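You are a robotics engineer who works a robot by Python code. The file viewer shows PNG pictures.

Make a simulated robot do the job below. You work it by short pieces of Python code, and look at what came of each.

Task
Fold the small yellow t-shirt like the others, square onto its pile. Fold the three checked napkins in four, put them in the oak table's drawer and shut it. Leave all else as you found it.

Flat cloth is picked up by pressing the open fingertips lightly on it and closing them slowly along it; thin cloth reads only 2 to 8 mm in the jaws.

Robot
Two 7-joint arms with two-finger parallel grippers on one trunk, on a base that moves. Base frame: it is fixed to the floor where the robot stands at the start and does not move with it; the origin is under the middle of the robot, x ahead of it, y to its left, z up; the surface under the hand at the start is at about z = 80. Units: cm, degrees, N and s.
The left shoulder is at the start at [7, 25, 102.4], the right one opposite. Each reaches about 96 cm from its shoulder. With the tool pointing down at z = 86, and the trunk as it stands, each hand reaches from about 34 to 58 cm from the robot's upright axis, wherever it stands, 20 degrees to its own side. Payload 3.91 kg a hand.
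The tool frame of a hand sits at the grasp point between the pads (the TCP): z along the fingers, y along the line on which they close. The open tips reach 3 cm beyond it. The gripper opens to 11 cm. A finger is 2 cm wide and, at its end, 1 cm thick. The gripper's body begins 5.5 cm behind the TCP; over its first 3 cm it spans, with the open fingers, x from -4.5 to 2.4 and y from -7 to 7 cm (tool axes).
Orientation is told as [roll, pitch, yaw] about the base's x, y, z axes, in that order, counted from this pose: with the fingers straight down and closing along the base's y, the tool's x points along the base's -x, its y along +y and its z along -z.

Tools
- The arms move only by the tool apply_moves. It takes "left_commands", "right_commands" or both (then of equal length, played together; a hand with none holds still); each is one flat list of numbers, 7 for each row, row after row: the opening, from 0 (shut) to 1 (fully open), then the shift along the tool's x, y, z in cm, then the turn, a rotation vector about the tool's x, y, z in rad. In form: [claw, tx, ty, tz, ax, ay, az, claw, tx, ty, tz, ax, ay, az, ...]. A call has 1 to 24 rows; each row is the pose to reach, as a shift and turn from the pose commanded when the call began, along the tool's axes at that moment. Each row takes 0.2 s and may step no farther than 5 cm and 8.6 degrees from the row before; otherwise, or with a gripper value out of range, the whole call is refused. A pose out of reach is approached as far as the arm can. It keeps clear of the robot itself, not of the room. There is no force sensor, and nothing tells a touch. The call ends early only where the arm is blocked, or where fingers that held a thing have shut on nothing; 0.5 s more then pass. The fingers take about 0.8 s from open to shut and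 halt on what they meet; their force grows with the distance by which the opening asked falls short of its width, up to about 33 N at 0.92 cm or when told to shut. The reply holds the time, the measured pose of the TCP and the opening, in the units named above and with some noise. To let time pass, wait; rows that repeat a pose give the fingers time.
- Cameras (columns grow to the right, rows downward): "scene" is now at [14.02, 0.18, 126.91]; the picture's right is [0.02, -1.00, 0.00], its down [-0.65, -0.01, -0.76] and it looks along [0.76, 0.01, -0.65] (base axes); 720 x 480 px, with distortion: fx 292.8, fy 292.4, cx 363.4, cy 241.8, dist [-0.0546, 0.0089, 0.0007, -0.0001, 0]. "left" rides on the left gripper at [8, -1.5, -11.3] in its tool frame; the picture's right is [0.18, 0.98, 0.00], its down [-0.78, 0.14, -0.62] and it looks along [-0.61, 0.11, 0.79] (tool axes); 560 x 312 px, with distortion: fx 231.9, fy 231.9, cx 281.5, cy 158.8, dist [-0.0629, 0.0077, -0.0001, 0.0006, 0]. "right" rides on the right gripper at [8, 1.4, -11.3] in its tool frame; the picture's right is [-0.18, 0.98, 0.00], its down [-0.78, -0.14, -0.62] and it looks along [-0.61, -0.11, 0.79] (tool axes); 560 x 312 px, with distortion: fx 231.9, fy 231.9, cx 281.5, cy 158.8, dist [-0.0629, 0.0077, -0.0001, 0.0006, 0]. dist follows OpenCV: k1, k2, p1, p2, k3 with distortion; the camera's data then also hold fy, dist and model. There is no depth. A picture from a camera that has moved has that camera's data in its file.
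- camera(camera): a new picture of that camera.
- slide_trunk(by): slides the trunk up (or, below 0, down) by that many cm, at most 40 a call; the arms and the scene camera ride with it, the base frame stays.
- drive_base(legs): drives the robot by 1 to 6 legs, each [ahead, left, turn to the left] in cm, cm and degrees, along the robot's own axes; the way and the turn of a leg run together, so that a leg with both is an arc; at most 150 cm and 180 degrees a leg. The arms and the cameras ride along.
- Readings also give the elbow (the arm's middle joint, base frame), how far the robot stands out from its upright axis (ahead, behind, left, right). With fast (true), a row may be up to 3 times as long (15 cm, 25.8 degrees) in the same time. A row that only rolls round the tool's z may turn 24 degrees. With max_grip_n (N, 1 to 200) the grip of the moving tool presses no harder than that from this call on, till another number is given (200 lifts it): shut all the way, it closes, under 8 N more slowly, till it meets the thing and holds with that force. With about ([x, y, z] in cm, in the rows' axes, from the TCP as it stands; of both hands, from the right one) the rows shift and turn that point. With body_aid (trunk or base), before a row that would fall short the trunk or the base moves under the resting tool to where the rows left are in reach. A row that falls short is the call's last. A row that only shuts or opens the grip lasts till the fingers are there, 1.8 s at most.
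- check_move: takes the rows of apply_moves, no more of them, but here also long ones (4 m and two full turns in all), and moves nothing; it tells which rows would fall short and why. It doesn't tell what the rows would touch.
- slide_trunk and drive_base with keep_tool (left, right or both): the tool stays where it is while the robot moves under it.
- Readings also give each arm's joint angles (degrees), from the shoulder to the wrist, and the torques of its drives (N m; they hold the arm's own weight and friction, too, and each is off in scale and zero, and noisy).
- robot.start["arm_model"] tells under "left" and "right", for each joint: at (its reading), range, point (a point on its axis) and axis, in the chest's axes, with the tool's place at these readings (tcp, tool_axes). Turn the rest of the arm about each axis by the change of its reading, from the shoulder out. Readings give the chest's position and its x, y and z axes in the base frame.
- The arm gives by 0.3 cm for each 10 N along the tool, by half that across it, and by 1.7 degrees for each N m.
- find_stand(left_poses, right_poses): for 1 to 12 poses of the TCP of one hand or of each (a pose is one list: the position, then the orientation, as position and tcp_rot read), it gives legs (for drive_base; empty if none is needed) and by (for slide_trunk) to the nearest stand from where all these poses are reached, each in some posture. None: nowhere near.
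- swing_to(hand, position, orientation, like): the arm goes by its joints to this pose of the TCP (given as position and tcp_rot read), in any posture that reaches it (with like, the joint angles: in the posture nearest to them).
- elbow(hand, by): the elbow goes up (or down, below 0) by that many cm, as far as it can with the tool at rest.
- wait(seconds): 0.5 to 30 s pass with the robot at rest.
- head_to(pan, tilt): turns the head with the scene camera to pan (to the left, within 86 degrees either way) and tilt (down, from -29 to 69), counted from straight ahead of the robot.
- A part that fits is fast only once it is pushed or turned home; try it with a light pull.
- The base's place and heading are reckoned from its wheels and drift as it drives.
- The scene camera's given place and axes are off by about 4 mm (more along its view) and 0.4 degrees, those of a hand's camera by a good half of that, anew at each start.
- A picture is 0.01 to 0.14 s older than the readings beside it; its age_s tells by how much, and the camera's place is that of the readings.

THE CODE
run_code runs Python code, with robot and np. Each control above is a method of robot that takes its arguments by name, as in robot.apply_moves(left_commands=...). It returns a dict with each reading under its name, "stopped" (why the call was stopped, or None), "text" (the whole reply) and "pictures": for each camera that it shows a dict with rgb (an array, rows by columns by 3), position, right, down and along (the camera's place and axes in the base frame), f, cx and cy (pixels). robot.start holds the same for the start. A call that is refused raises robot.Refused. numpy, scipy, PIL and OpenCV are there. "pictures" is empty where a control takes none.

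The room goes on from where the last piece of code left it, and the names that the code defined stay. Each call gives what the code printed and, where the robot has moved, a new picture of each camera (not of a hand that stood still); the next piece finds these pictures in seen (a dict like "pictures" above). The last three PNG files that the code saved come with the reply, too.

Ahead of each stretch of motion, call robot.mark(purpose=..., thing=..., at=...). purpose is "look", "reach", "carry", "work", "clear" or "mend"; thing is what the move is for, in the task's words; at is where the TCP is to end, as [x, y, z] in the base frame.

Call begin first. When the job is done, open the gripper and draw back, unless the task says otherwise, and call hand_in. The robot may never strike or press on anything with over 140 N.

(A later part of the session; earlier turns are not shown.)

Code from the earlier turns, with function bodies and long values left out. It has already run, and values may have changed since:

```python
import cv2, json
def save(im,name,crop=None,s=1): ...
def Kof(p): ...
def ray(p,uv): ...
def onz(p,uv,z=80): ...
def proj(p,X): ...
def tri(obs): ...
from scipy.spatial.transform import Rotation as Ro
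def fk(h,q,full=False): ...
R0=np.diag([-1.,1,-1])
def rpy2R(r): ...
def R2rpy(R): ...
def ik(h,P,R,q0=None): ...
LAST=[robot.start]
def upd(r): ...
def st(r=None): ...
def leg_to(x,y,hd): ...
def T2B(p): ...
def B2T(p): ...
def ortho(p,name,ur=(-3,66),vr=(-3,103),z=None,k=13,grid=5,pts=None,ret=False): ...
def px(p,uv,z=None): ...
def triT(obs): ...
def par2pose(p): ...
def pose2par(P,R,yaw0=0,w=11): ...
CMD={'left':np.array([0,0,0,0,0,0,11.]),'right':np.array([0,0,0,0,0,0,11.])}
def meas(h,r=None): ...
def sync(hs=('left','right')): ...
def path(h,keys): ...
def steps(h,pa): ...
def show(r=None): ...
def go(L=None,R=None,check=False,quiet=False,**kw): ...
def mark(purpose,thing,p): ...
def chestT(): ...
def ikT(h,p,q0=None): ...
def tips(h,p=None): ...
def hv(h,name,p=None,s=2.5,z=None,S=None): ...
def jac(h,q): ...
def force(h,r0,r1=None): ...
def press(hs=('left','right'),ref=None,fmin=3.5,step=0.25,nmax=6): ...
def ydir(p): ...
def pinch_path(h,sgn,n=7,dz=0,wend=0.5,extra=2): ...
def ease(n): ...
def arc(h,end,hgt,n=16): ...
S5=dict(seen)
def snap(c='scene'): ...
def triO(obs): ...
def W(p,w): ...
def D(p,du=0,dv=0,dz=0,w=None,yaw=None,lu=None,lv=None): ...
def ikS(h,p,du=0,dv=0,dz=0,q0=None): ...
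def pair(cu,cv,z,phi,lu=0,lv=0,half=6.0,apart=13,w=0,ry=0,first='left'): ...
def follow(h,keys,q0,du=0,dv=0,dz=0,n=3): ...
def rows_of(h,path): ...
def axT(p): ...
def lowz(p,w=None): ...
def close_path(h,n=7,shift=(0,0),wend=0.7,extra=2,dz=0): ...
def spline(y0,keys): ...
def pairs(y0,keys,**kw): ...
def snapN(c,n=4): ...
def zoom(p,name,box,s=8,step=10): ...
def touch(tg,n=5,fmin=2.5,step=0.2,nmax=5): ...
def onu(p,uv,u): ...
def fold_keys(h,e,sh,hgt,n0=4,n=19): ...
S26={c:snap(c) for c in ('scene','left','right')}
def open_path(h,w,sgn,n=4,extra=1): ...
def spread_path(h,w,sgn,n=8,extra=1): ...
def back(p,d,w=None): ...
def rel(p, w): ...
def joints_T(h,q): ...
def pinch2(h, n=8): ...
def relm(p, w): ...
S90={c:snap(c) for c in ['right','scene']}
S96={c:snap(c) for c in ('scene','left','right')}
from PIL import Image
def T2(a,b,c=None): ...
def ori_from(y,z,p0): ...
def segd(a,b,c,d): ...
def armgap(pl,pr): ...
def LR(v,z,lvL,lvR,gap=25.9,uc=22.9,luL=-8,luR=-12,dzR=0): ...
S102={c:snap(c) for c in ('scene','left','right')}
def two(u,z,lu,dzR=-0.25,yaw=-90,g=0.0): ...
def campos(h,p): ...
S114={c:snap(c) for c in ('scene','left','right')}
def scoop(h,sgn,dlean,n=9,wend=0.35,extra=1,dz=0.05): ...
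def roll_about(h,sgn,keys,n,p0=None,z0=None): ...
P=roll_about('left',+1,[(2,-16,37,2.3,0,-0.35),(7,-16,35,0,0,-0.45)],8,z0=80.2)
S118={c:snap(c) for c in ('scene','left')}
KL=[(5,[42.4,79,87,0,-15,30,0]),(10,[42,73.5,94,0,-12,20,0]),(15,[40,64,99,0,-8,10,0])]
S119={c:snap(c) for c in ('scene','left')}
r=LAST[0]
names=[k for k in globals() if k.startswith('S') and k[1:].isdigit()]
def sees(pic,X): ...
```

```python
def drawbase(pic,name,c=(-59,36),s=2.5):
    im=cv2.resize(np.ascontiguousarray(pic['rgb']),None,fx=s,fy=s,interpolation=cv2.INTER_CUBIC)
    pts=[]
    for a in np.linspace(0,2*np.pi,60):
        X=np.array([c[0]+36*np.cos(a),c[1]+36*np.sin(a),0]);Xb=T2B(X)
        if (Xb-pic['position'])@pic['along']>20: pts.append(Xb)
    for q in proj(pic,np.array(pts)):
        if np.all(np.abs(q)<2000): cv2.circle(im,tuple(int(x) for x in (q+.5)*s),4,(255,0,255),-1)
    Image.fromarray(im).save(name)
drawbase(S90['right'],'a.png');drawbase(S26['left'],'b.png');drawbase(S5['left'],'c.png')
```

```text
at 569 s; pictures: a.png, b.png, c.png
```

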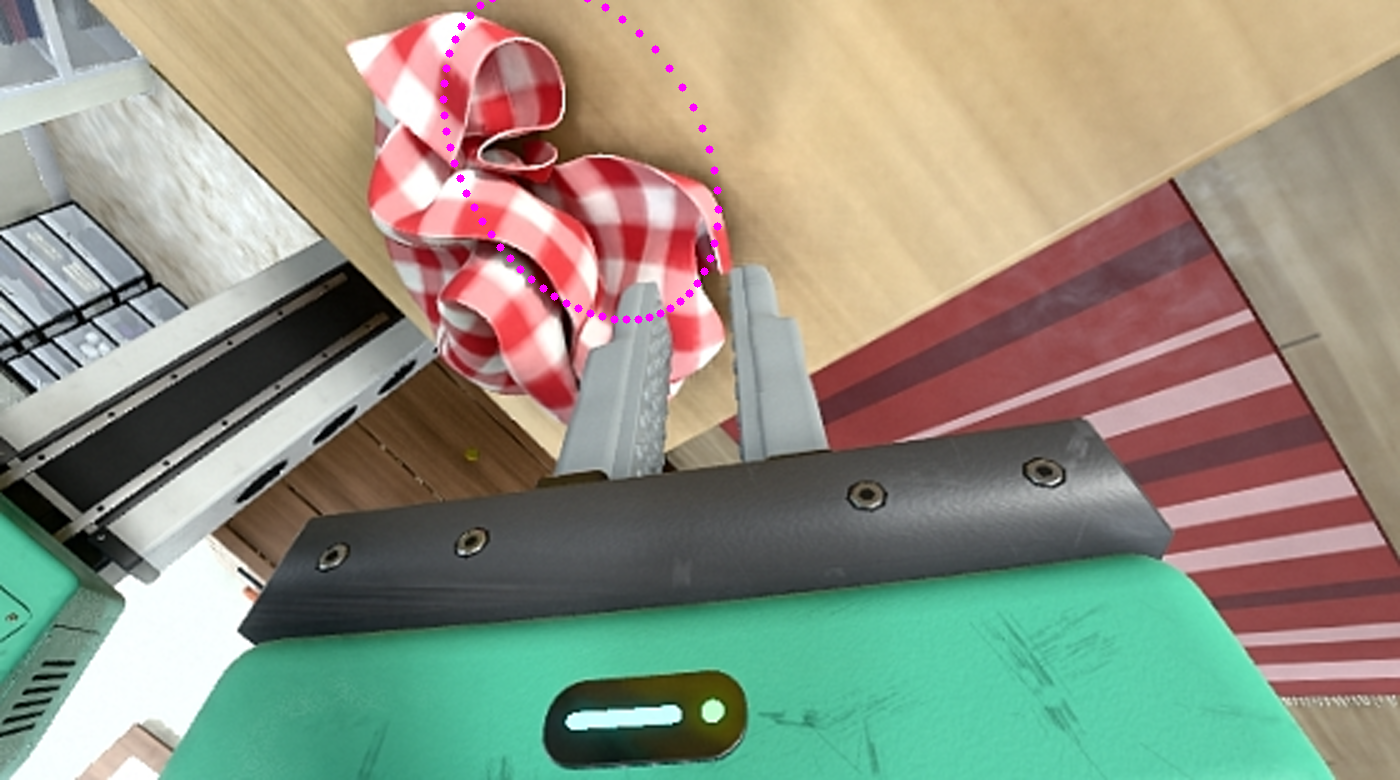

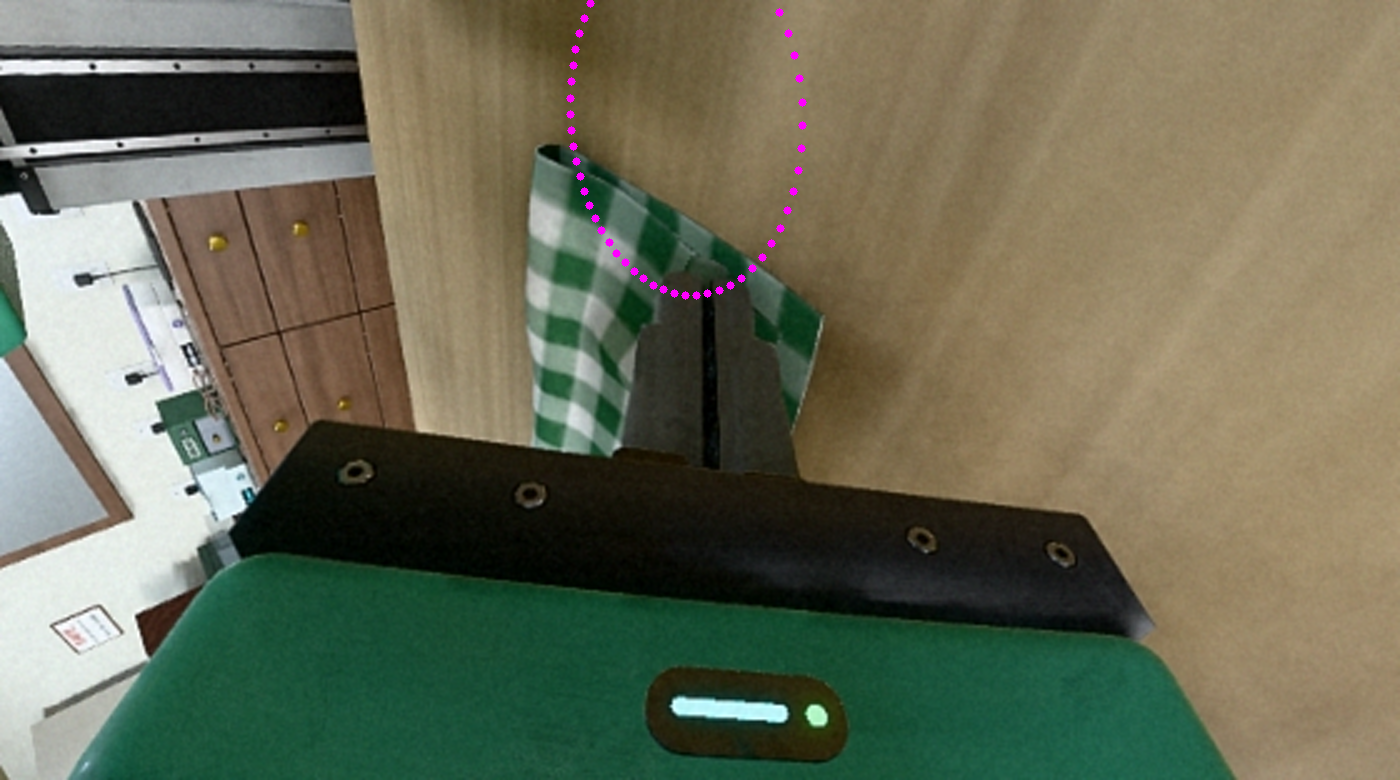

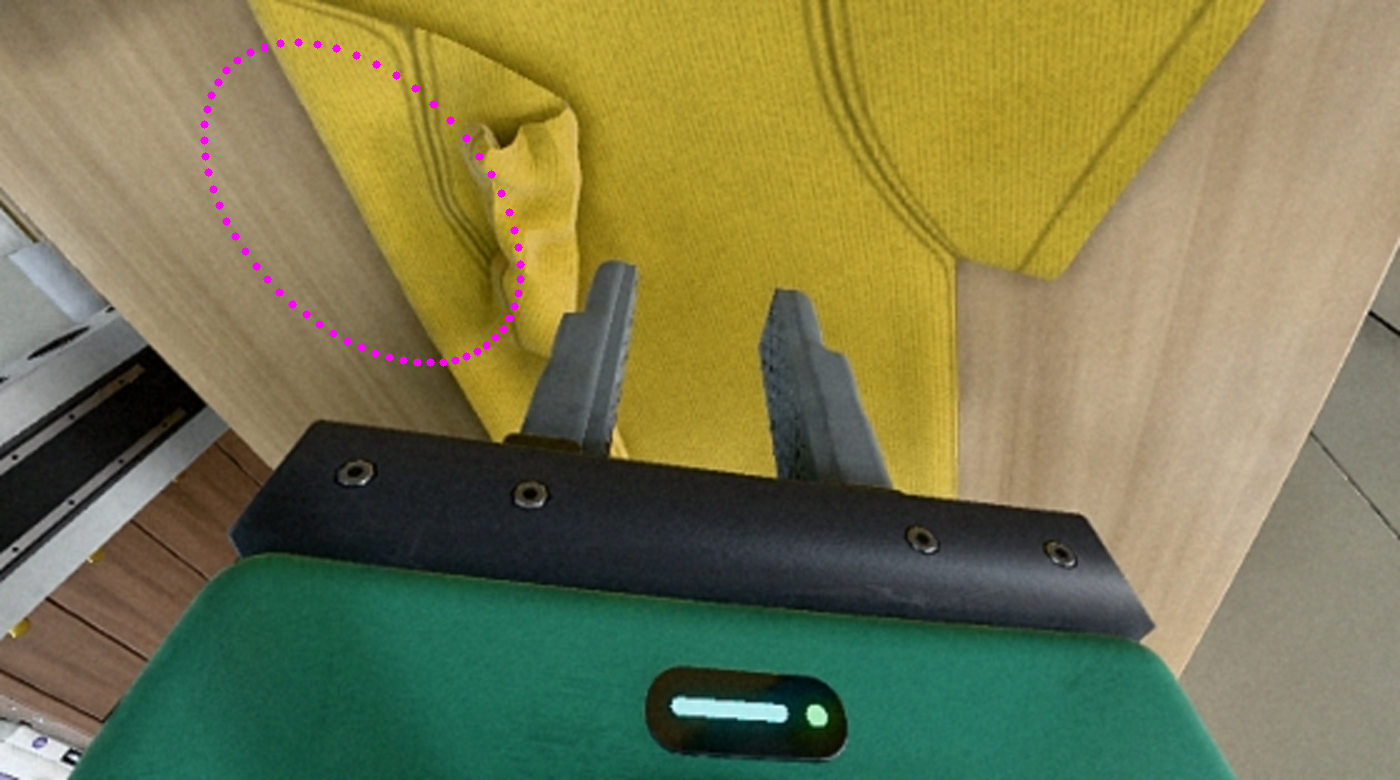

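```python
f=lambda q:(q[0]/2.5-.3,q[1]/2.5-.3)
for q in ((107,322),(246,486)): print('foot R',px(S102['right'],f(q),0))
for q in ((85,400),(158,533)): print('foot L',px(S102['left'],f(q),0))
print(triT([(S102['right'],f((139,467))),(S102['left'],f((82,535)))]),triT([(S102['right'],f((46,561))),(S102['left'],f((3,621)))]))
ortho(S96['right'],'a.png',ur=(-130,40),vr=(-130,110),z=0,k=4,grid=20)
ortho(S114['right'],'b.png',ur=(-130,40),vr=(-130,110),z=0,k=4,grid=20)
ortho(S102['right'],'c.png',ur=(-150,20),vr=(-160,80),z=0,k=4,grid=20)
```

```text
foot R [-107.94  -18.43    0.  ]
foot R [-108.26  -68.28    0.  ]
foot L [-104.14  -65.95    0.  ]
foot L [-104.66 -115.88    0.  ]
(array([-16.96,  -0.13,  73.59]), array([0.42, 0.42])) (array([-16.91,  -0.27,  80.95]), array([0.1, 0.1]))
at 569 s; pictures: a.png, b.png, c.png
```

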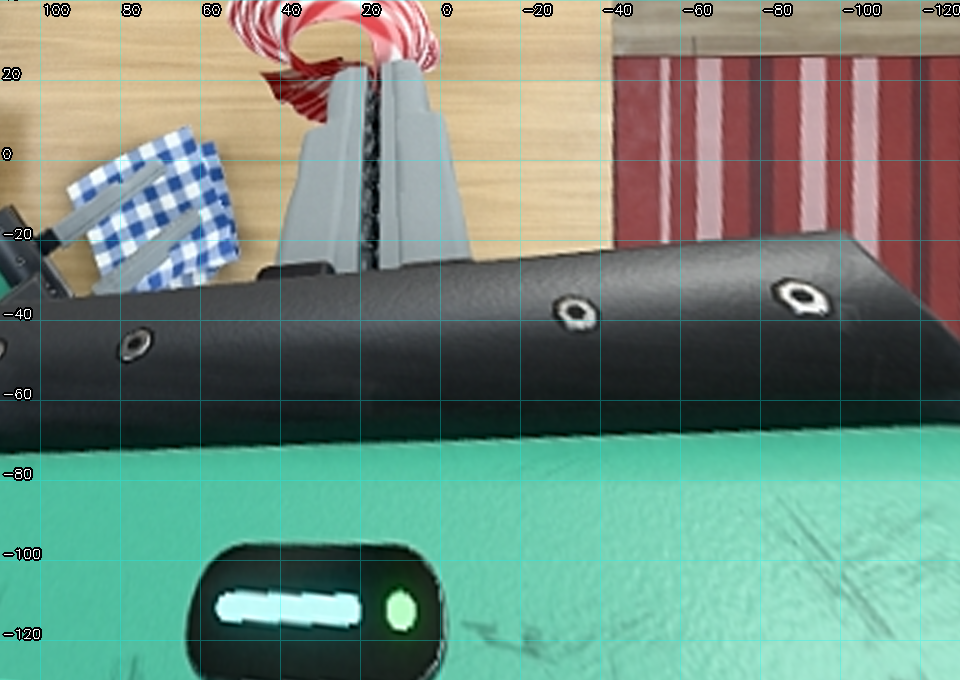

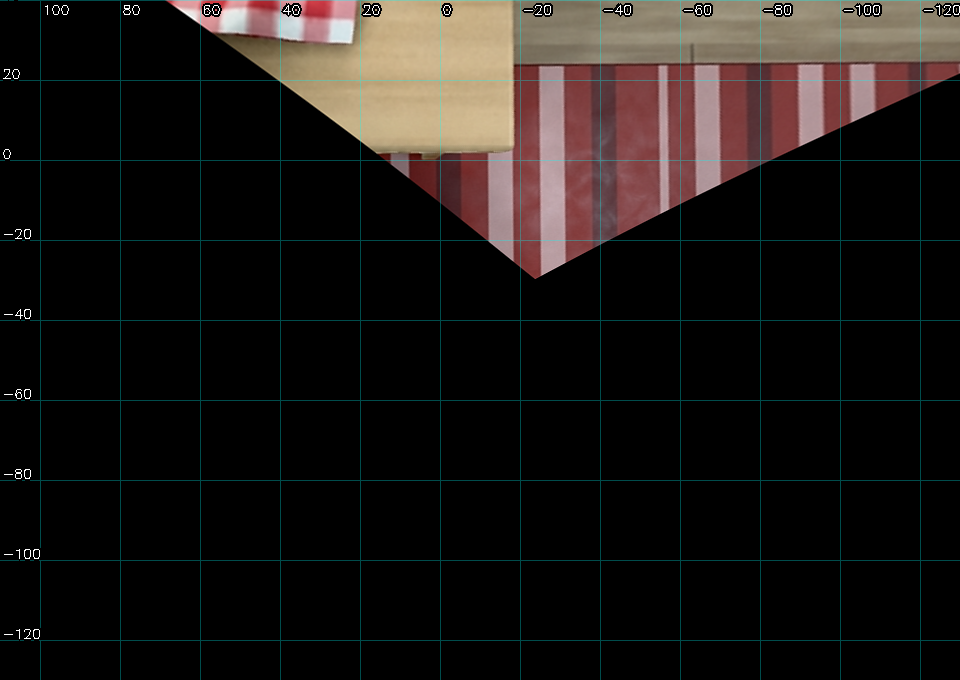

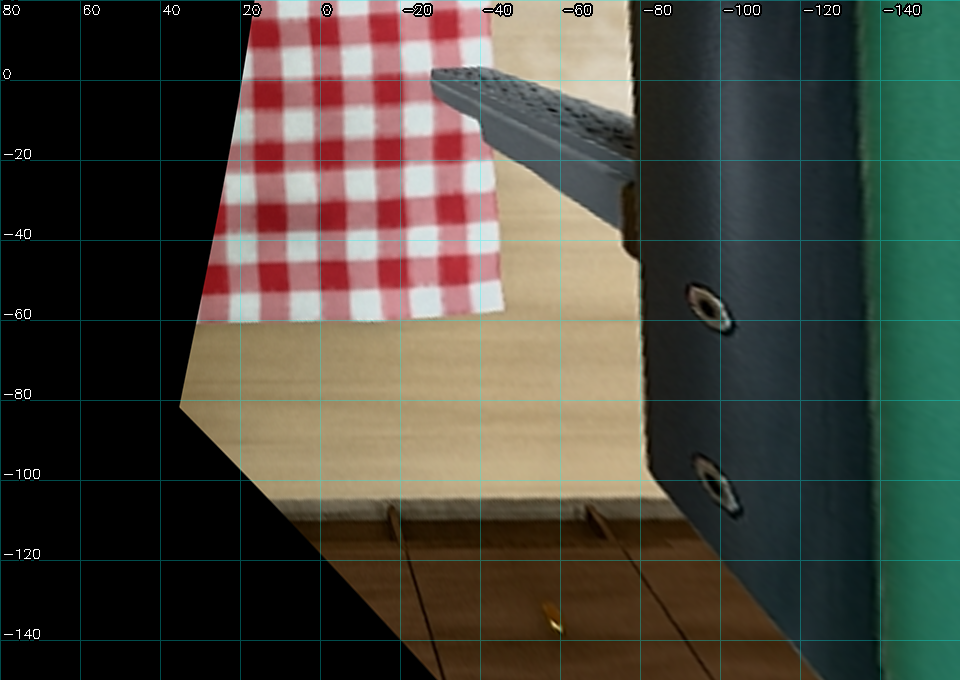

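```python
def rayT(pic,q):
    a=px(pic,q,0);b=px(pic,q,50);return a.round(),b.round()
for q in ((75,205),(185,305),(60,190),(150,70),(250,180),(5,135)): print(q,rayT(S90['right'],f(q)))
for n in ('S91','S92','S93','S94','S86','S21'):
    p_=globals()[n].get('right')
    if p_: print(n,B2T(p_['position']).round(1))
print(B2T(S90['right']['position']))
ims=[]
for n,c in (('S86','right'),('S93','right'),('S21','right'),('S23','left'),('S16','left'),('S9','right')):
    ims.append(globals()[n][c]['rgb'])
Image.fromarray(np.vstack([np.hstack(ims[i:i+2]) for i in (0,2,4)])).resize((1500,1254)).save('a.png')
Image.fromarray(robot.start['pictures']['scene']['rgb']).save('b.png')
```

```text
(75, 205) (array([-350.,  263.,    0.]), array([-152.,  130.,   50.]))
(185, 305) (array([-342.,  180.,    0.]), array([-148.,   90.,   50.]))
(60, 190) (array([-349.,  273.,    0.]), array([-152.,  135.,   50.]))
(150, 70) (array([-166.,  174.,    0.]), array([-63.,  87.,  50.]))
(250, 180) (array([-171.,  129.,   -0.]), array([-65.,  65.,  50.]))
(5, 135) (array([-347.,  312.,    0.]), array([-150.,  154.,   50.]))
S91 [32.7  6.7 92.6]
S92 [32.3  7.  92.5]
S93 [ 31.8  29.6 139.1]
S94 [ 31.8  29.6 139.1]
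S86 [ 15.8  48.  103.8]
S21 [ 42.   84.1 100.8]
[33.63  5.91 96.8 ]
at 569 s; pictures: a.png, b.png
```

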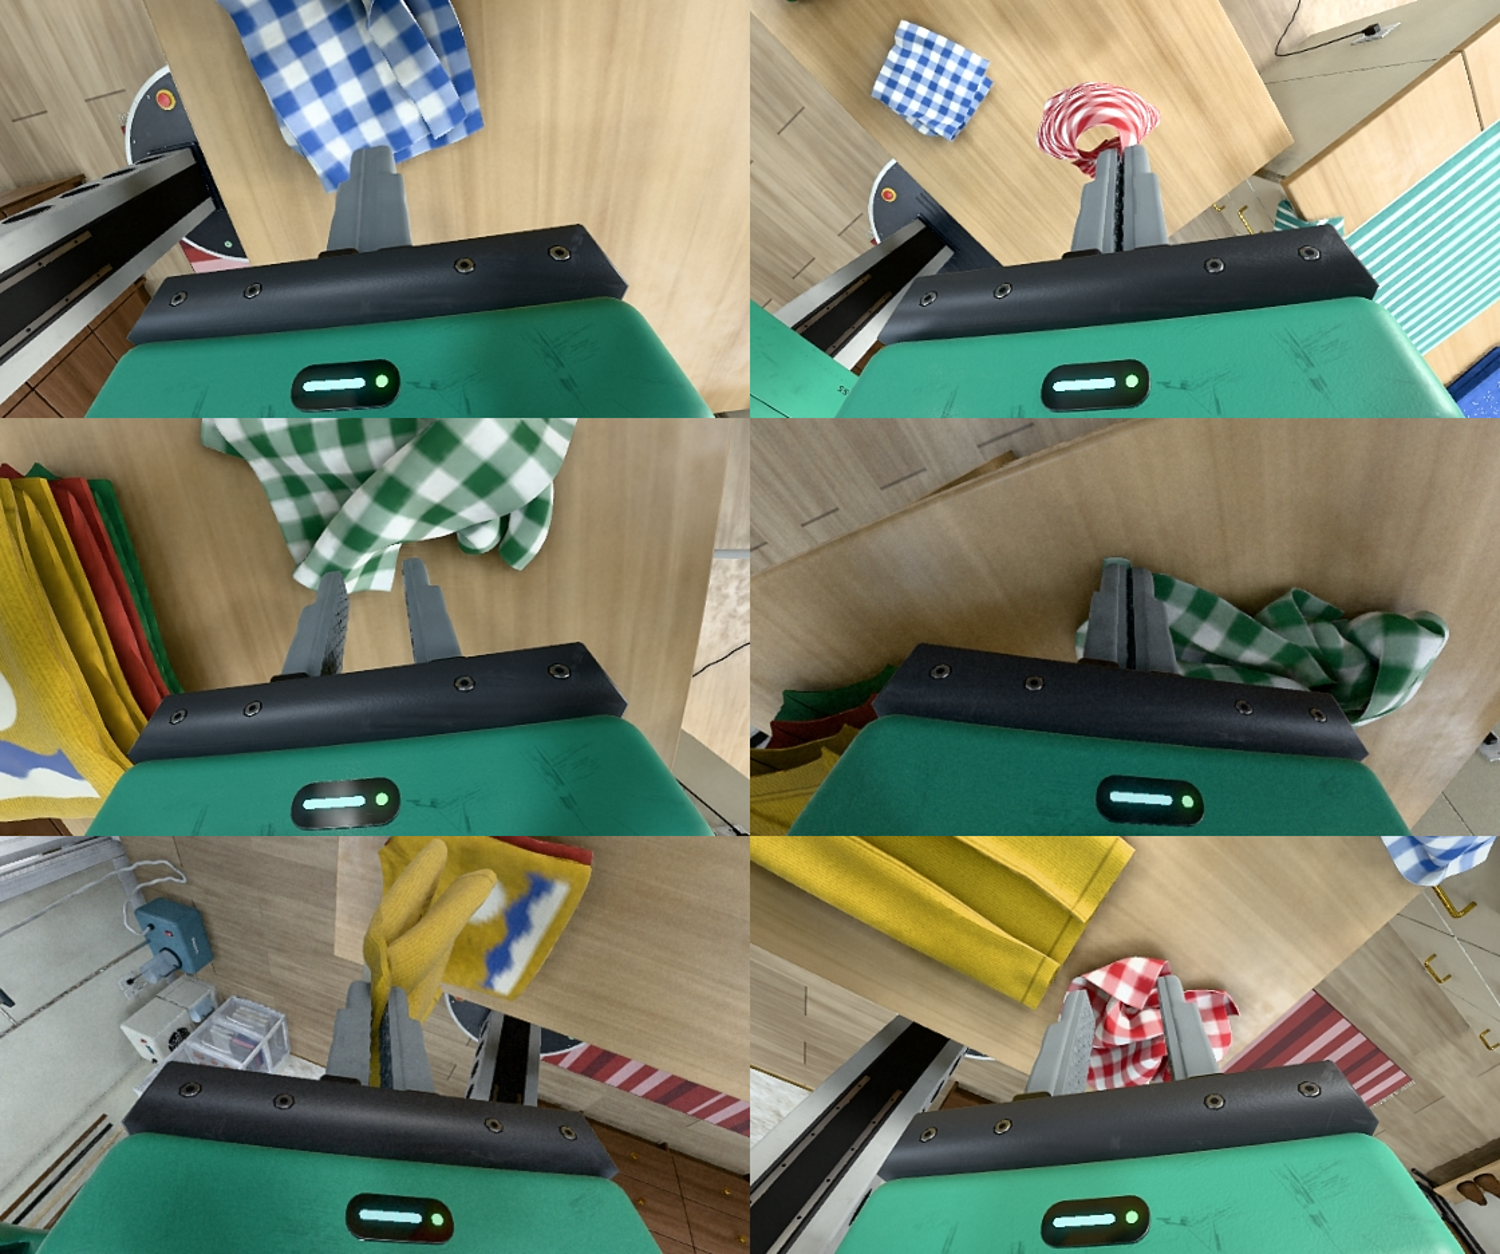

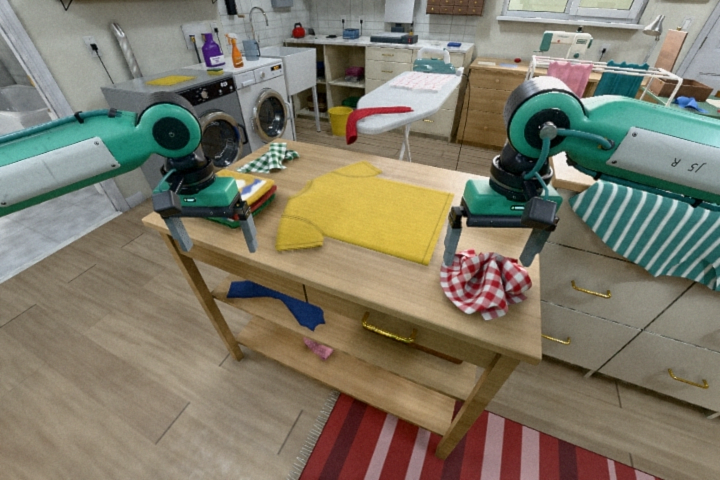

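```python
aL=np.array([33,44,102,0,0,4,0]);aR=np.array([18,9,95,-90,-38,-12,4.5])
KL=[(12,aL)];KR=[(12,aR)]
go(KL,KR,check=True);print(armgap(aL,aR))
for p in ([-1+2,27,72,-90,-62,-10,4],[-26,27,72,-90,-58,-14,0]):
    q,e=ikS('right',np.array(p,float),du=-28,dv=12);print(p,q,e)
```

```text
{'left': array([2.7, 1.2]), 'right': array([1.2, 8. ])} every row is in reach
((np.float64(34.9), 0, 0), array([ 10.,  74., 130.]), array([ -4., -31., 118.]))
[1, 27, 72, -90, -62, -10, 4] [  -8.  -21.    8.  104. -162.   36. -122.] 1.1
[-26, 27, 72, -90, -58, -14, 0] [ -50.   -6.   -7.  128. -162.   22. -109.] 0.0
at 570 s; pictures: scene
```

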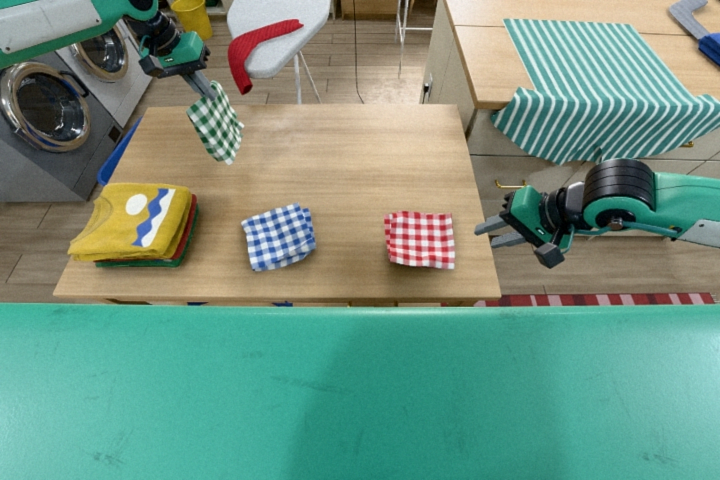

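```python
rng=np.random.default_rng(0)
RG=np.array(robot.start['arm_model']['right']['range'])
def survey(h,p,du=0,dv=0,dz=0,n=25):
    RG=np.array(robot.start['arm_model'][h]['range']);out=[]
    for i in range(n):
        q0=RG[:,0]+(RG[:,1]-RG[:,0])*rng.uniform(0.15,0.85,7)
        q,e=ikS(h,np.array(p,float),du=du,dv=dv,dz=dz,q0=q0)
        if e<0.2:
            J=np.array(joints_T(h,q))+[du,dv,dz];m=np.min(np.minimum(q-RG[:,0],RG[:,1]-q))
            out.append((round(J[3][2]),J[3].round().tolist(),q.astype(int).tolist(),int(m)))
    for o_ in sorted(out)[::2]: print('  ',o_[1:])
for p in ([1,27,72,-90,-60,-12,4],[-26,27,72,-90,-60,-12,0],[1,27,72,-90,-55,-25,4],[-26,27,72,-90,-55,-25,0]):
    print(p);survey('right',p,-28,12)
```

```text
[1, 27, 72, -90, -60, -12, 4]
   ([-55.0, 19.0, 80.0], [-8, -3, -8, 105, 2, -37, 94], 20)
   ([-51.0, 7.0, 80.0], [-3, 14, -23, 105, -9, -38, 126], 37)
   ([-54.0, 30.0, 82.0], [-8, -21, 8, 105, 14, -40, 63], 2)
   ([-43.0, -4.0, 86.0], [11, 32, -48, 105, -19, -44, 161], 11)
   ([-29.0, -9.0, 97.0], [45, 42, -94, 105, -22, -56, -161], 11)
[-26, 27, 72, -90, -60, -12, 0]
   ([-69.0, -4.0, 90.0], [-34, 32, -37, 127, 126, 40, -13], 17)
   ([-67.0, -6.0, 90.0], [149, 145, 138, 127, 125, 44, -9], 2)
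   ([-62.0, -9.0, 90.0], [-23, 41, -52, 127, 124, 51, -2], 17)
   ([-54.0, -12.0, 91.0], [-7, 47, -71, 127, 125, 63, 8], 17)
   ([-80.0, 19.0, 92.0], [-50, -3, -11, 127, 2, -18, 88], 16)
   ([-48.0, -12.0, 92.0], [6, 49, -86, 127, 126, 71, 14], 17)
   ([-81.0, 22.0, 93.0], [-51, -8, -7, 127, -162, 19, -111], 2)
   ([-81.0, 22.0, 93.0], [-51, -8, -7, 127, -162, 19, -111], 2)
   ([-81.0, 22.0, 93.0], [-51, -8, -7, 127, -162, 19, -111], 2)
   ([-43.0, -12.0, 93.0], [17, 49, -99, 127, 128, 77, 19], 17)
   ([-41.0, -12.0, 93.0], [23, 48, -105, 127, 129, 80, 22], 17)
   ([-32.0, -9.0, 95.0], [40, 42, -125, 127, -46, -91, -149], 17)
[1, 27, 72, -90, -55, -25, 4]
   ([-53.0, 15.0, 79.0], [-6, 2, -6, 104, 25, -42, 87], 25)
   ([-53.0, 20.0, 80.0], [-6, -6, 1, 104, 27, -46, 75], 17)
   ([-52.0, 29.0, 81.0], [-4, -19, 13, 104, 28, -53, 59], 4)
   ([-51.0, 5.0, 81.0], [-2, 17, -19, 104, -162, 36, -69], 2)
   ([-51.0, 5.0, 81.0], [-2, 17, -19, 104, -162, 36, -69], 2)
   ([-51.0, 5.0, 81.0], [-2, 17, -19, 104, -162, 36, -69], 2)
   ([-52.0, 30.0, 82.0], [-4, -21, 15, 104, 28, -53, 57], 2)
   ([-52.0, 30.0, 82.0], [-4, -21, 15, 104, 28, -53, 57], 2)
   ([-52.0, 30.0, 82.0], [-4, -21, 15, 104, 28, -53, 57], 2)
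   ([-35.0, -10.0, 94.0], [32, 45, -74, 104, -17, -35, -170], 2)
   ([-26.0, -10.0, 103.0], [58, 45, -109, 104, 154, 43, 40], 10)
[-26, 27, 72, -90, -55, -25, 0]
   ([-80.0, 17.0, 91.0], [-48, -1, -4, 128, -142, 28, -115], 16)
   ([-79.0, 12.0, 91.0], [-47, 6, -8, 128, 28, -24, 80], 16)
   ([-79.0, 22.0, 91.0], [-48, -9, 0, 128, 45, -34, 53], 14)
   ([-72.0, -4.0, 91.0], [-39, 31, -27, 128, 151, 24, -27], 13)
   ([-56.0, -14.0, 94.0], [168, 128, 118, 128, -51, -45, -165], 2)
   ([-55.0, -14.0, 94.0], [-11, 52, -63, 128, -52, -45, -165], 7)
   ([-50.0, -15.0, 95.0], [3, 55, -80, 128, -53, -53, -157], 15)
   ([-45.0, -16.0, 96.0], [16, 56, -94, 128, -53, -59, -152], 16)
   ([-42.0, -15.0, 97.0], [23, 55, -103, 128, -52, -63, -148], 16)
   ([-41.0, -15.0, 97.0], [25, 55, -105, 128, -52, -64, -147], 16)
   ([-35.0, -14.0, 98.0], [39, 51, -122, 128, -51, -72, -141], 16)
   ([-35.0, -14.0, 98.0], [40, 51, -123, 128, -51, -72, -140], 16)
   ([-33.0, -13.0, 99.0], [44, 49, -128, 128, -50, -75, -138], 16)
at 570 s; pictures: none, as the robot has not moved
```

```python
aL=np.array([33,44,102,0,0,4,0])
mark('carry','green checked napkin',D(aL,du=-28,dv=12))
go([(9,aL)],None,quiet=True)
r=upd(robot.drive_base(legs=[[-28,12,0]]));sync();print(r['stopped'],r['robot x, y, heading'],r['stands out']);show()
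print('base T',B2T(np.array([*r['robot x, y, heading'][:2],0])))
S120={c:snap(c) for c in ('scene','left','right')}
Image.fromarray(S120['scene']['rgb']).resize((1440,960),Image.LANCZOS).save('s.png');hv('right','r.png',S=S120)
```

```text
None [0.13, 31.58, -22.9] [68.0, 29.0, 54.0, 70.0]
stopped: None t 575.1
l meas [  4.72  56.17 102.03  -0.03  -0.2    4.1    0.26] cmd [  4.72  56.17 102.03  -0.03  -0.2    4.1    0.  ] 
   q [108.7, 30.0, -110.1, 90.5, 107.7, -77.0, 55.8] tq [26.64, -2.05, 10.52, -3.51, -0.12, 0.37, 0.0]
r meas [-20.42  18.22  92.02 -25.13 -12.13 -23.91   3.42] cmd [-20.42  18.22  92.02 -25.13 -12.13 -23.91   3.5 ] 
   q [103.8, 82.2, -123.7, 141.9, -103.1, 48.5, -94.6] tq [11.94, -5.12, 8.26, 2.11, -0.01, -0.75, 0.2]
base T [-58.7   41.25   0.  ]
at 576 s; pictures: scene, right, left, s.png, r.png
```

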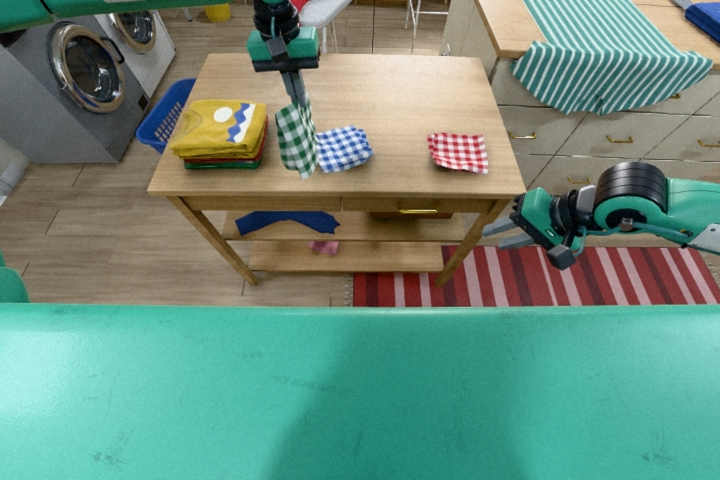

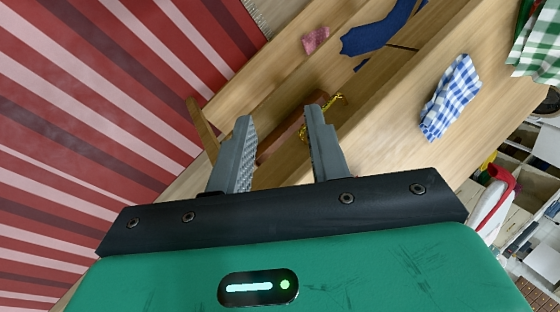

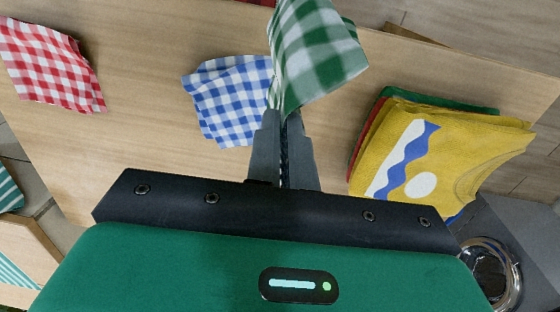

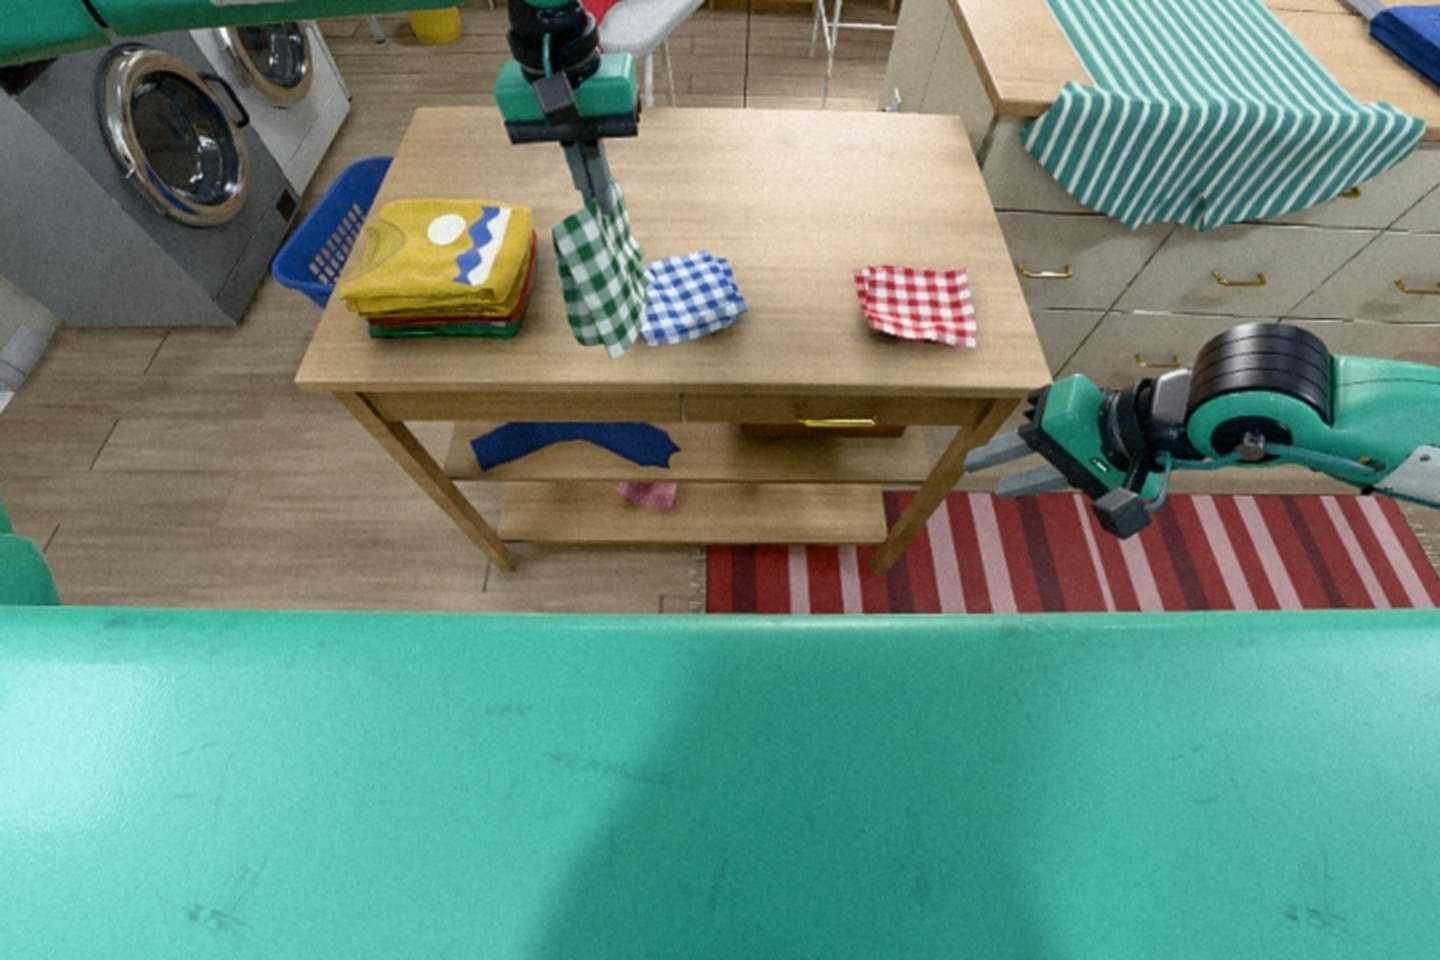

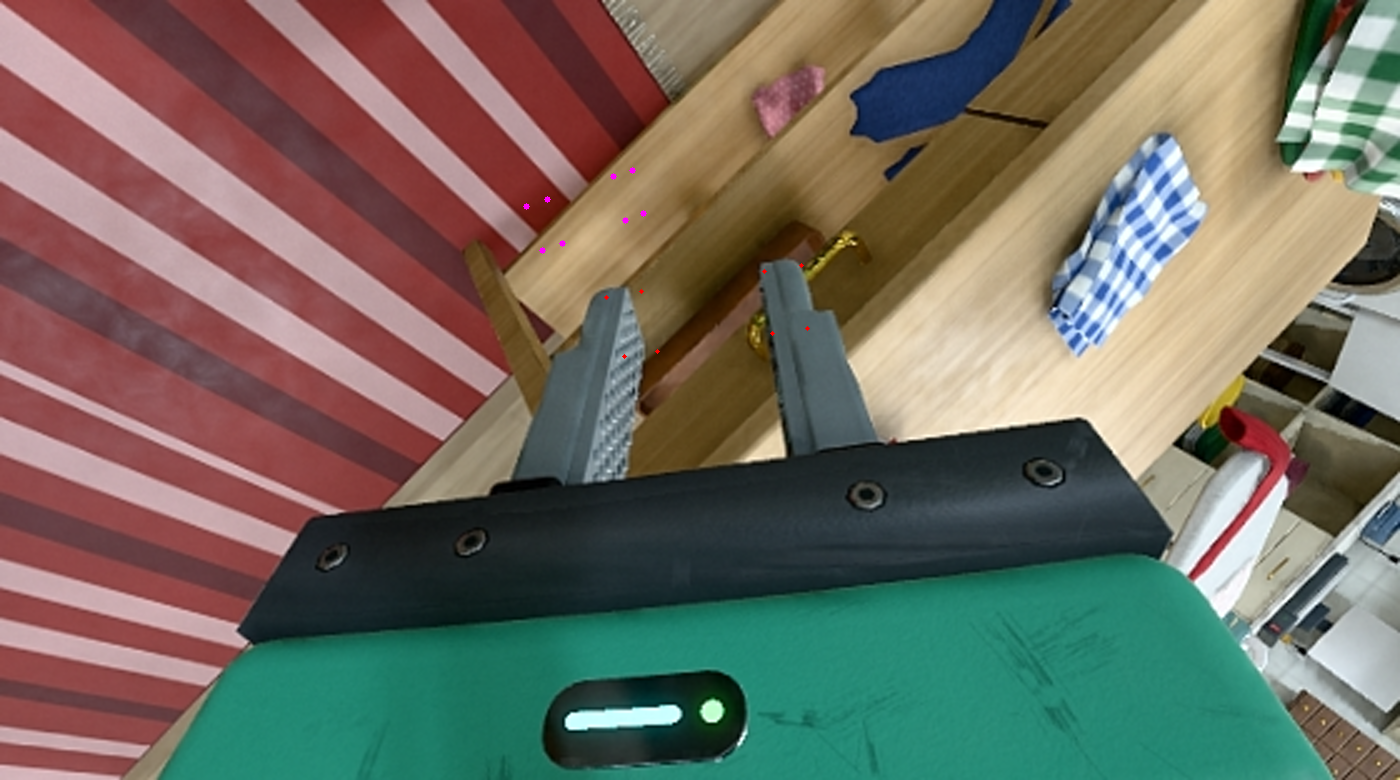

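```python
zoom(S120['scene'],'a.png',(330,180,530,240),s=7)
zoom(S120['right'],'b.png',(280,30,440,160),s=7)
ortho(S120['scene'],'o.png',ur=(-8,66),vr=(-5,105),k=12)
```

```text
at 576 s; pictures: a.png, b.png, o.png
```

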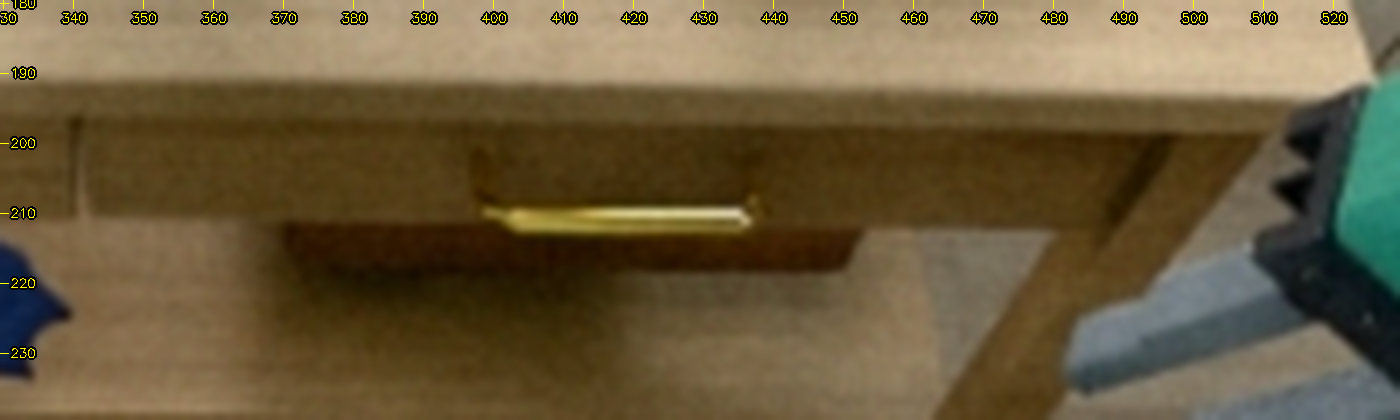

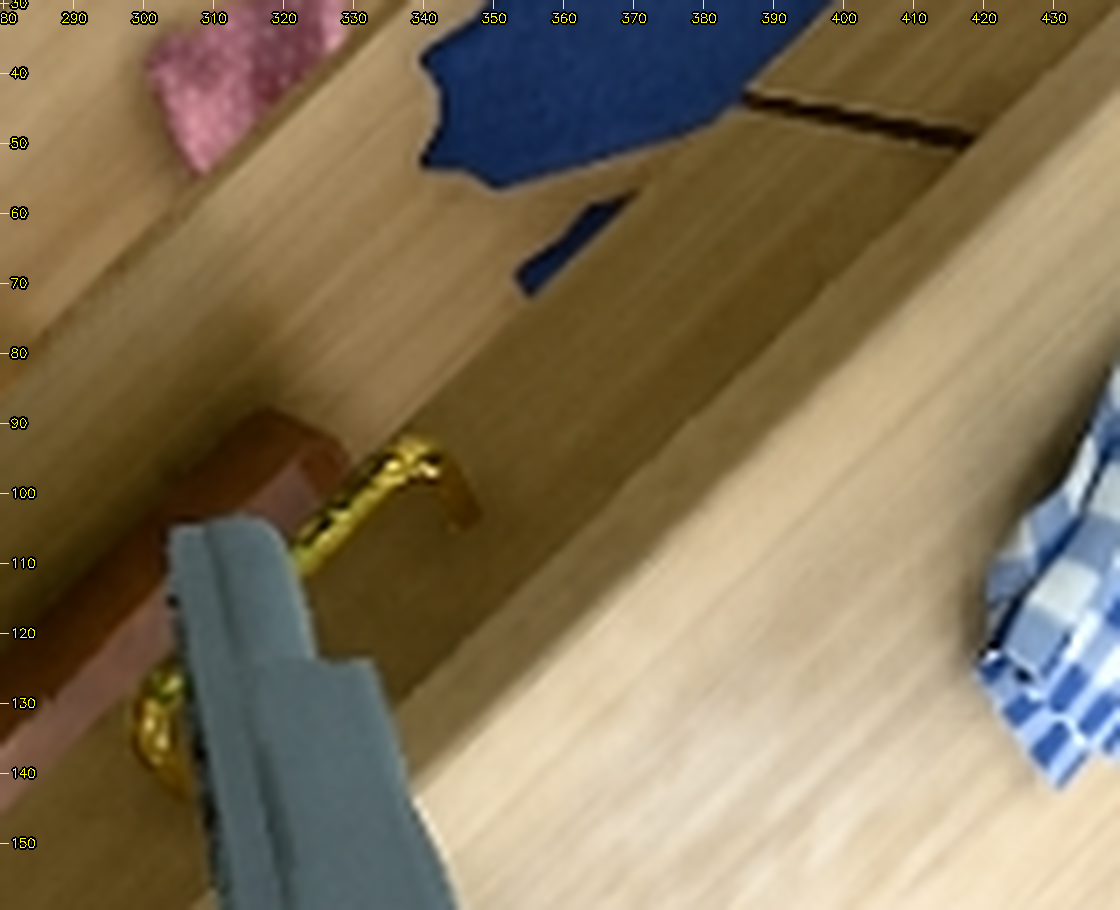

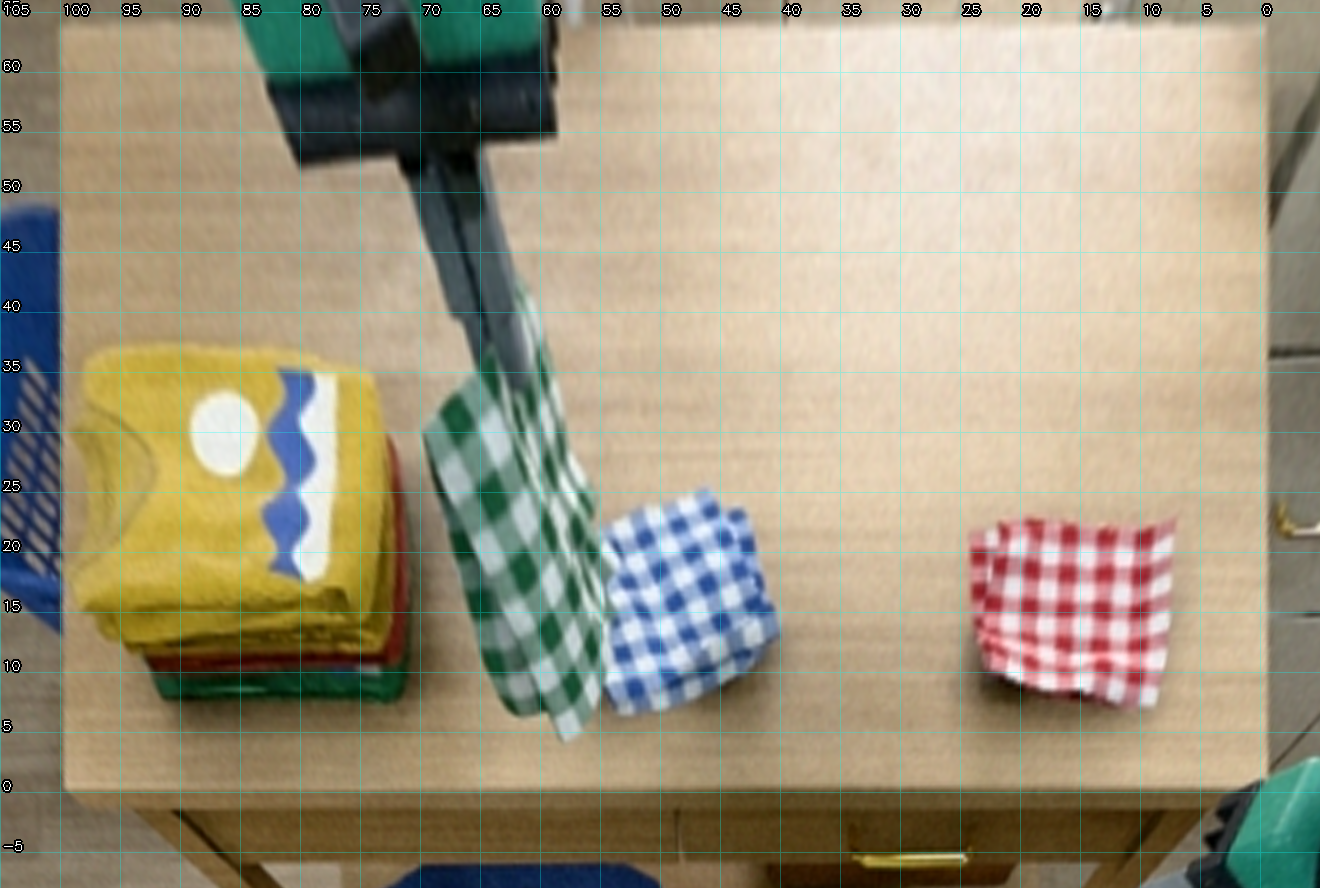

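```python
S=S120
for a,b in (((399.5,210.3),(339,95)),((436,210.8),(301.5,132)),((398,202),(345.5,103)),((340.5,210),(386,43.5))): print(triT([(S['scene'],a),(S['right'],b)]))
def on_u(pic,q,u):
    a=px(pic,q,0);b=px(pic,q,50);t=(u-a[0])/(b[0]-a[0]);return a+t*(b-a)
print('top edge',on_u(S['scene'],(420,192.5),0),'under',on_u(S['scene'],(420,197.5),0),on_u(S['right'],(380,89),0),px(S['right'],(380,99.5),80.3))
print('right end',on_u(S['scene'],(489,210),3))
for p in ([0.8,26.8,71.8,90,-62,-10,4],[-26,26.8,71.8,90,-62,-14,0]):
    print(p);survey('right',p,n=30)
```

```text
(array([ 0.2 , 32.37, 70.64]), array([0.7, 0.7]))
(array([ 0.09, 21.89, 70.89]), array([0.65, 0.65]))
(array([ 2.91, 32.72, 70.81]), array([0.77, 0.77]))
(array([ 2.77, 49.59, 66.34]), array([0.88, 0.88]))
top edge [ 0.   28.14 80.44] under [ 0.   27.73 78.29] [ 0.   37.12 76.51] [-2.21 33.85 80.3 ]
right end [ 3.    4.51 68.57]
[0.8, 26.8, 71.8, 90, -62, -10, 4]
   ([-56.0, 26.0, 80.0], [-9, -12, 1, 104, 10, -35, -104], 11)
   ([-53.0, 11.0, 80.0], [-5, 11, -19, 104, -9, -35, -60], 34)
   ([-50.0, 4.0, 82.0], [-1, 21, -30, 104, -17, -37, -40], 40)
   ([-49.0, 3.0, 83.0], [1, 23, -32, 104, 162, 38, 144], 2)
   ([-49.0, 3.0, 83.0], [1, 23, -32, 104, 162, 38, 144], 2)
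   ([-47.0, -0.0, 85.0], [5, 29, -40, 104, -21, -41, -25], 40)
   ([-40.0, -6.0, 90.0], [20, 39, -61, 104, -26, -47, -3], 40)
   ([-31.0, -8.0, 97.0], [41, 43, -90, 104, 154, 55, -162], 10)
   ([-23.0, -5.0, 105.0], [64, 38, -120, 104, -23, -63, 38], 27)
[-26, 26.8, 71.8, 90, -62, -14, 0]
   ([-78.0, 8.0, 91.0], [-45, 16, -19, 126, -38, -18, -37], 18)
   ([-77.0, 7.0, 91.0], [-45, 17, -19, 126, -40, -19, -34], 18)
   ([-70.0, -3.0, 91.0], [-35, 34, -36, 126, -58, -35, -4], 18)
   ([-80.0, 12.0, 92.0], [-48, 9, -14, 126, 162, 14, 119], 2)
   ([-80.0, 16.0, 92.0], [-49, 3, -10, 126, 7, -14, -90], 17)
   ([-78.0, 8.0, 92.0], [-46, 16, -18, 126, -37, -18, -38], 18)
   ([-56.0, -11.0, 93.0], [168, 131, 115, 126, -60, -56, 13], 2)
   ([-56.0, -11.0, 93.0], [168, 131, 115, 126, 120, 56, -167], 2)
   ([-55.0, -11.0, 93.0], [-8, 50, -70, 126, -60, -59, 15], 18)
   ([-79.0, 32.0, 94.0], [-50, -21, 5, 126, -125, 29, 28], 2)
   ([-52.0, -12.0, 94.0], [-3, 51, -75, 126, -59, -62, 17], 18)
   ([-47.0, -12.0, 94.0], [9, 52, -90, 126, -58, -69, 22], 18)
   ([-44.0, -12.0, 95.0], [17, 52, -99, 126, 123, 73, -155], 17)
   ([-32.0, -8.0, 97.0], [43, 43, -130, 126, -49, -90, 38], 17)
at 576 s; pictures: none, as the robot has not moved
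```

```python
pch=np.radians(66);ph=np.radians(12)
yH=np.array([-np.cos(pch),0,-np.sin(pch)]);zH=np.cos(ph)*np.array([np.sin(pch),0,-np.cos(pch)])+np.sin(ph)*np.array([0,1,0])
oH,c=ori_from(yH,zH,(90,-65,-10));print(oH,c)
bar=np.array([0.1,27.1,70.8])
GH=np.array([*(bar+zH*1.7),*oH,4.5]);PH=back(GH,8.5);print(GH,PH,axT(GH))
q1,e=ikT('right',PH,q0=[45,45,-95,115,-25,-55,20]);print(q1,e)
q0=np.array(LAST[0]['right_joint angles'])
for t in np.linspace(0,1,7):
    J=np.array(joints_T('right',q0+(q1-q0)*t));print(round(t,2),J[3].round(),J[5].round(),J[-1].round())
```

```text
[ 97.81 -64.82 -15.08] 3.5655415302919484e-23
[  1.62  27.45  70.12  97.81 -64.82 -15.08   4.5 ] [ -5.98  25.69  73.51  97.81 -64.82 -15.08   4.5 ] [[ 0.19 -0.41  0.89]
 [-0.98  0.    0.21]
 [-0.08 -0.91 -0.4 ]]
[ 41.  49. -98. 114. -38. -59.  21.] 0.0
0.0 [-44. -21. 121.] [-25.   9. 111.] [-21.  17.  94.]
0.17 [-40. -20. 120.] [-23.  10. 107.] [-20.  23.  93.]
0.33 [-37. -19. 118.] [-22.  12. 103.] [-18.  27.  93.]
0.5 [-34. -17. 114.] [-21.  14.  98.] [-14.  30.  91.]
0.67 [-33. -15. 110.] [-22.  16.  93.] [-10.  30.  88.]
0.83 [-32. -13. 104.] [-23.  18.  88.] [-8. 29. 82.]
1.0 [-34. -11.  99.] [-26.  21.  82.] [-9. 26. 75.]
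at 576 s; pictures: none, as the robot has not moved
```

```python
def pose_args(p):
    P,R=par2pose(np.array(p,float));return [float(x) for x in P],[float(x) for x in Ro.from_matrix(R@R0.T).as_euler('xyz',degrees=True)]
print(pose_args(CMD['right']),[ (k,LAST[0][k]) for k in LAST[0] if k.startswith('right') and ('position' in k or 'rot' in k)])
a,b=pose_args(CMD['right']);k_=[k for k in LAST[0] if k.startswith('right') and 'rot' in k][0]
assert np.abs(np.array(b)-LAST[0][k_]).max()<0.5
PH=back(GH,9.0)
pos,ori=pose_args(PH)
mark('reach',"oak table's drawer",GH)
r=upd(robot.swing_to(hand='right',position=pos,orientation=ori,like=[41,49,-98,114,-38,-59,21]));print(r['stopped'])
CMD['right']=PH.copy();CMD['right'][6]=3.5;show()
S121={c:snap(c) for c in ('scene','right')}
hv('right','r.png',S=S121);zoom(S121['scene'],'a.png',(330,170,530,270),s=7)
```

```text
([25.35, -5.440000000000001, 94.7], [26.800000000000004, -0.7999999999999884, -48.30000000000003]) [('right_position', [25.35, -5.44, 94.7]), ('right_tcp_rot', [26.8, -0.8, -48.3])]
None
stopped: None t 579.1
l meas [  4.73  56.19 102.02  -0.02  -0.1    4.1    0.26] cmd [  4.72  56.17 102.03  -0.03  -0.2    4.1    0.  ] 
   q [108.9, 29.9, -110.5, 90.7, 107.9, -76.8, 55.9] tq [26.82, -2.21, 10.41, -3.14, -0.14, 0.4, 0.14]
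r meas [ -6.54  25.7   73.65  97.76 -64.96 -15.11   3.42] cmd [ -6.42  25.58  73.7   97.81 -64.82 -15.08   3.5 ] 
   q [36.9, 49.7, -94.1, 114.1, -39.3, -58.2, 19.7] tq [16.76, 10.64, 7.02, 5.85, -0.85, -0.32, 0.16]
at 579 s; pictures: scene, right, r.png, a.png
```

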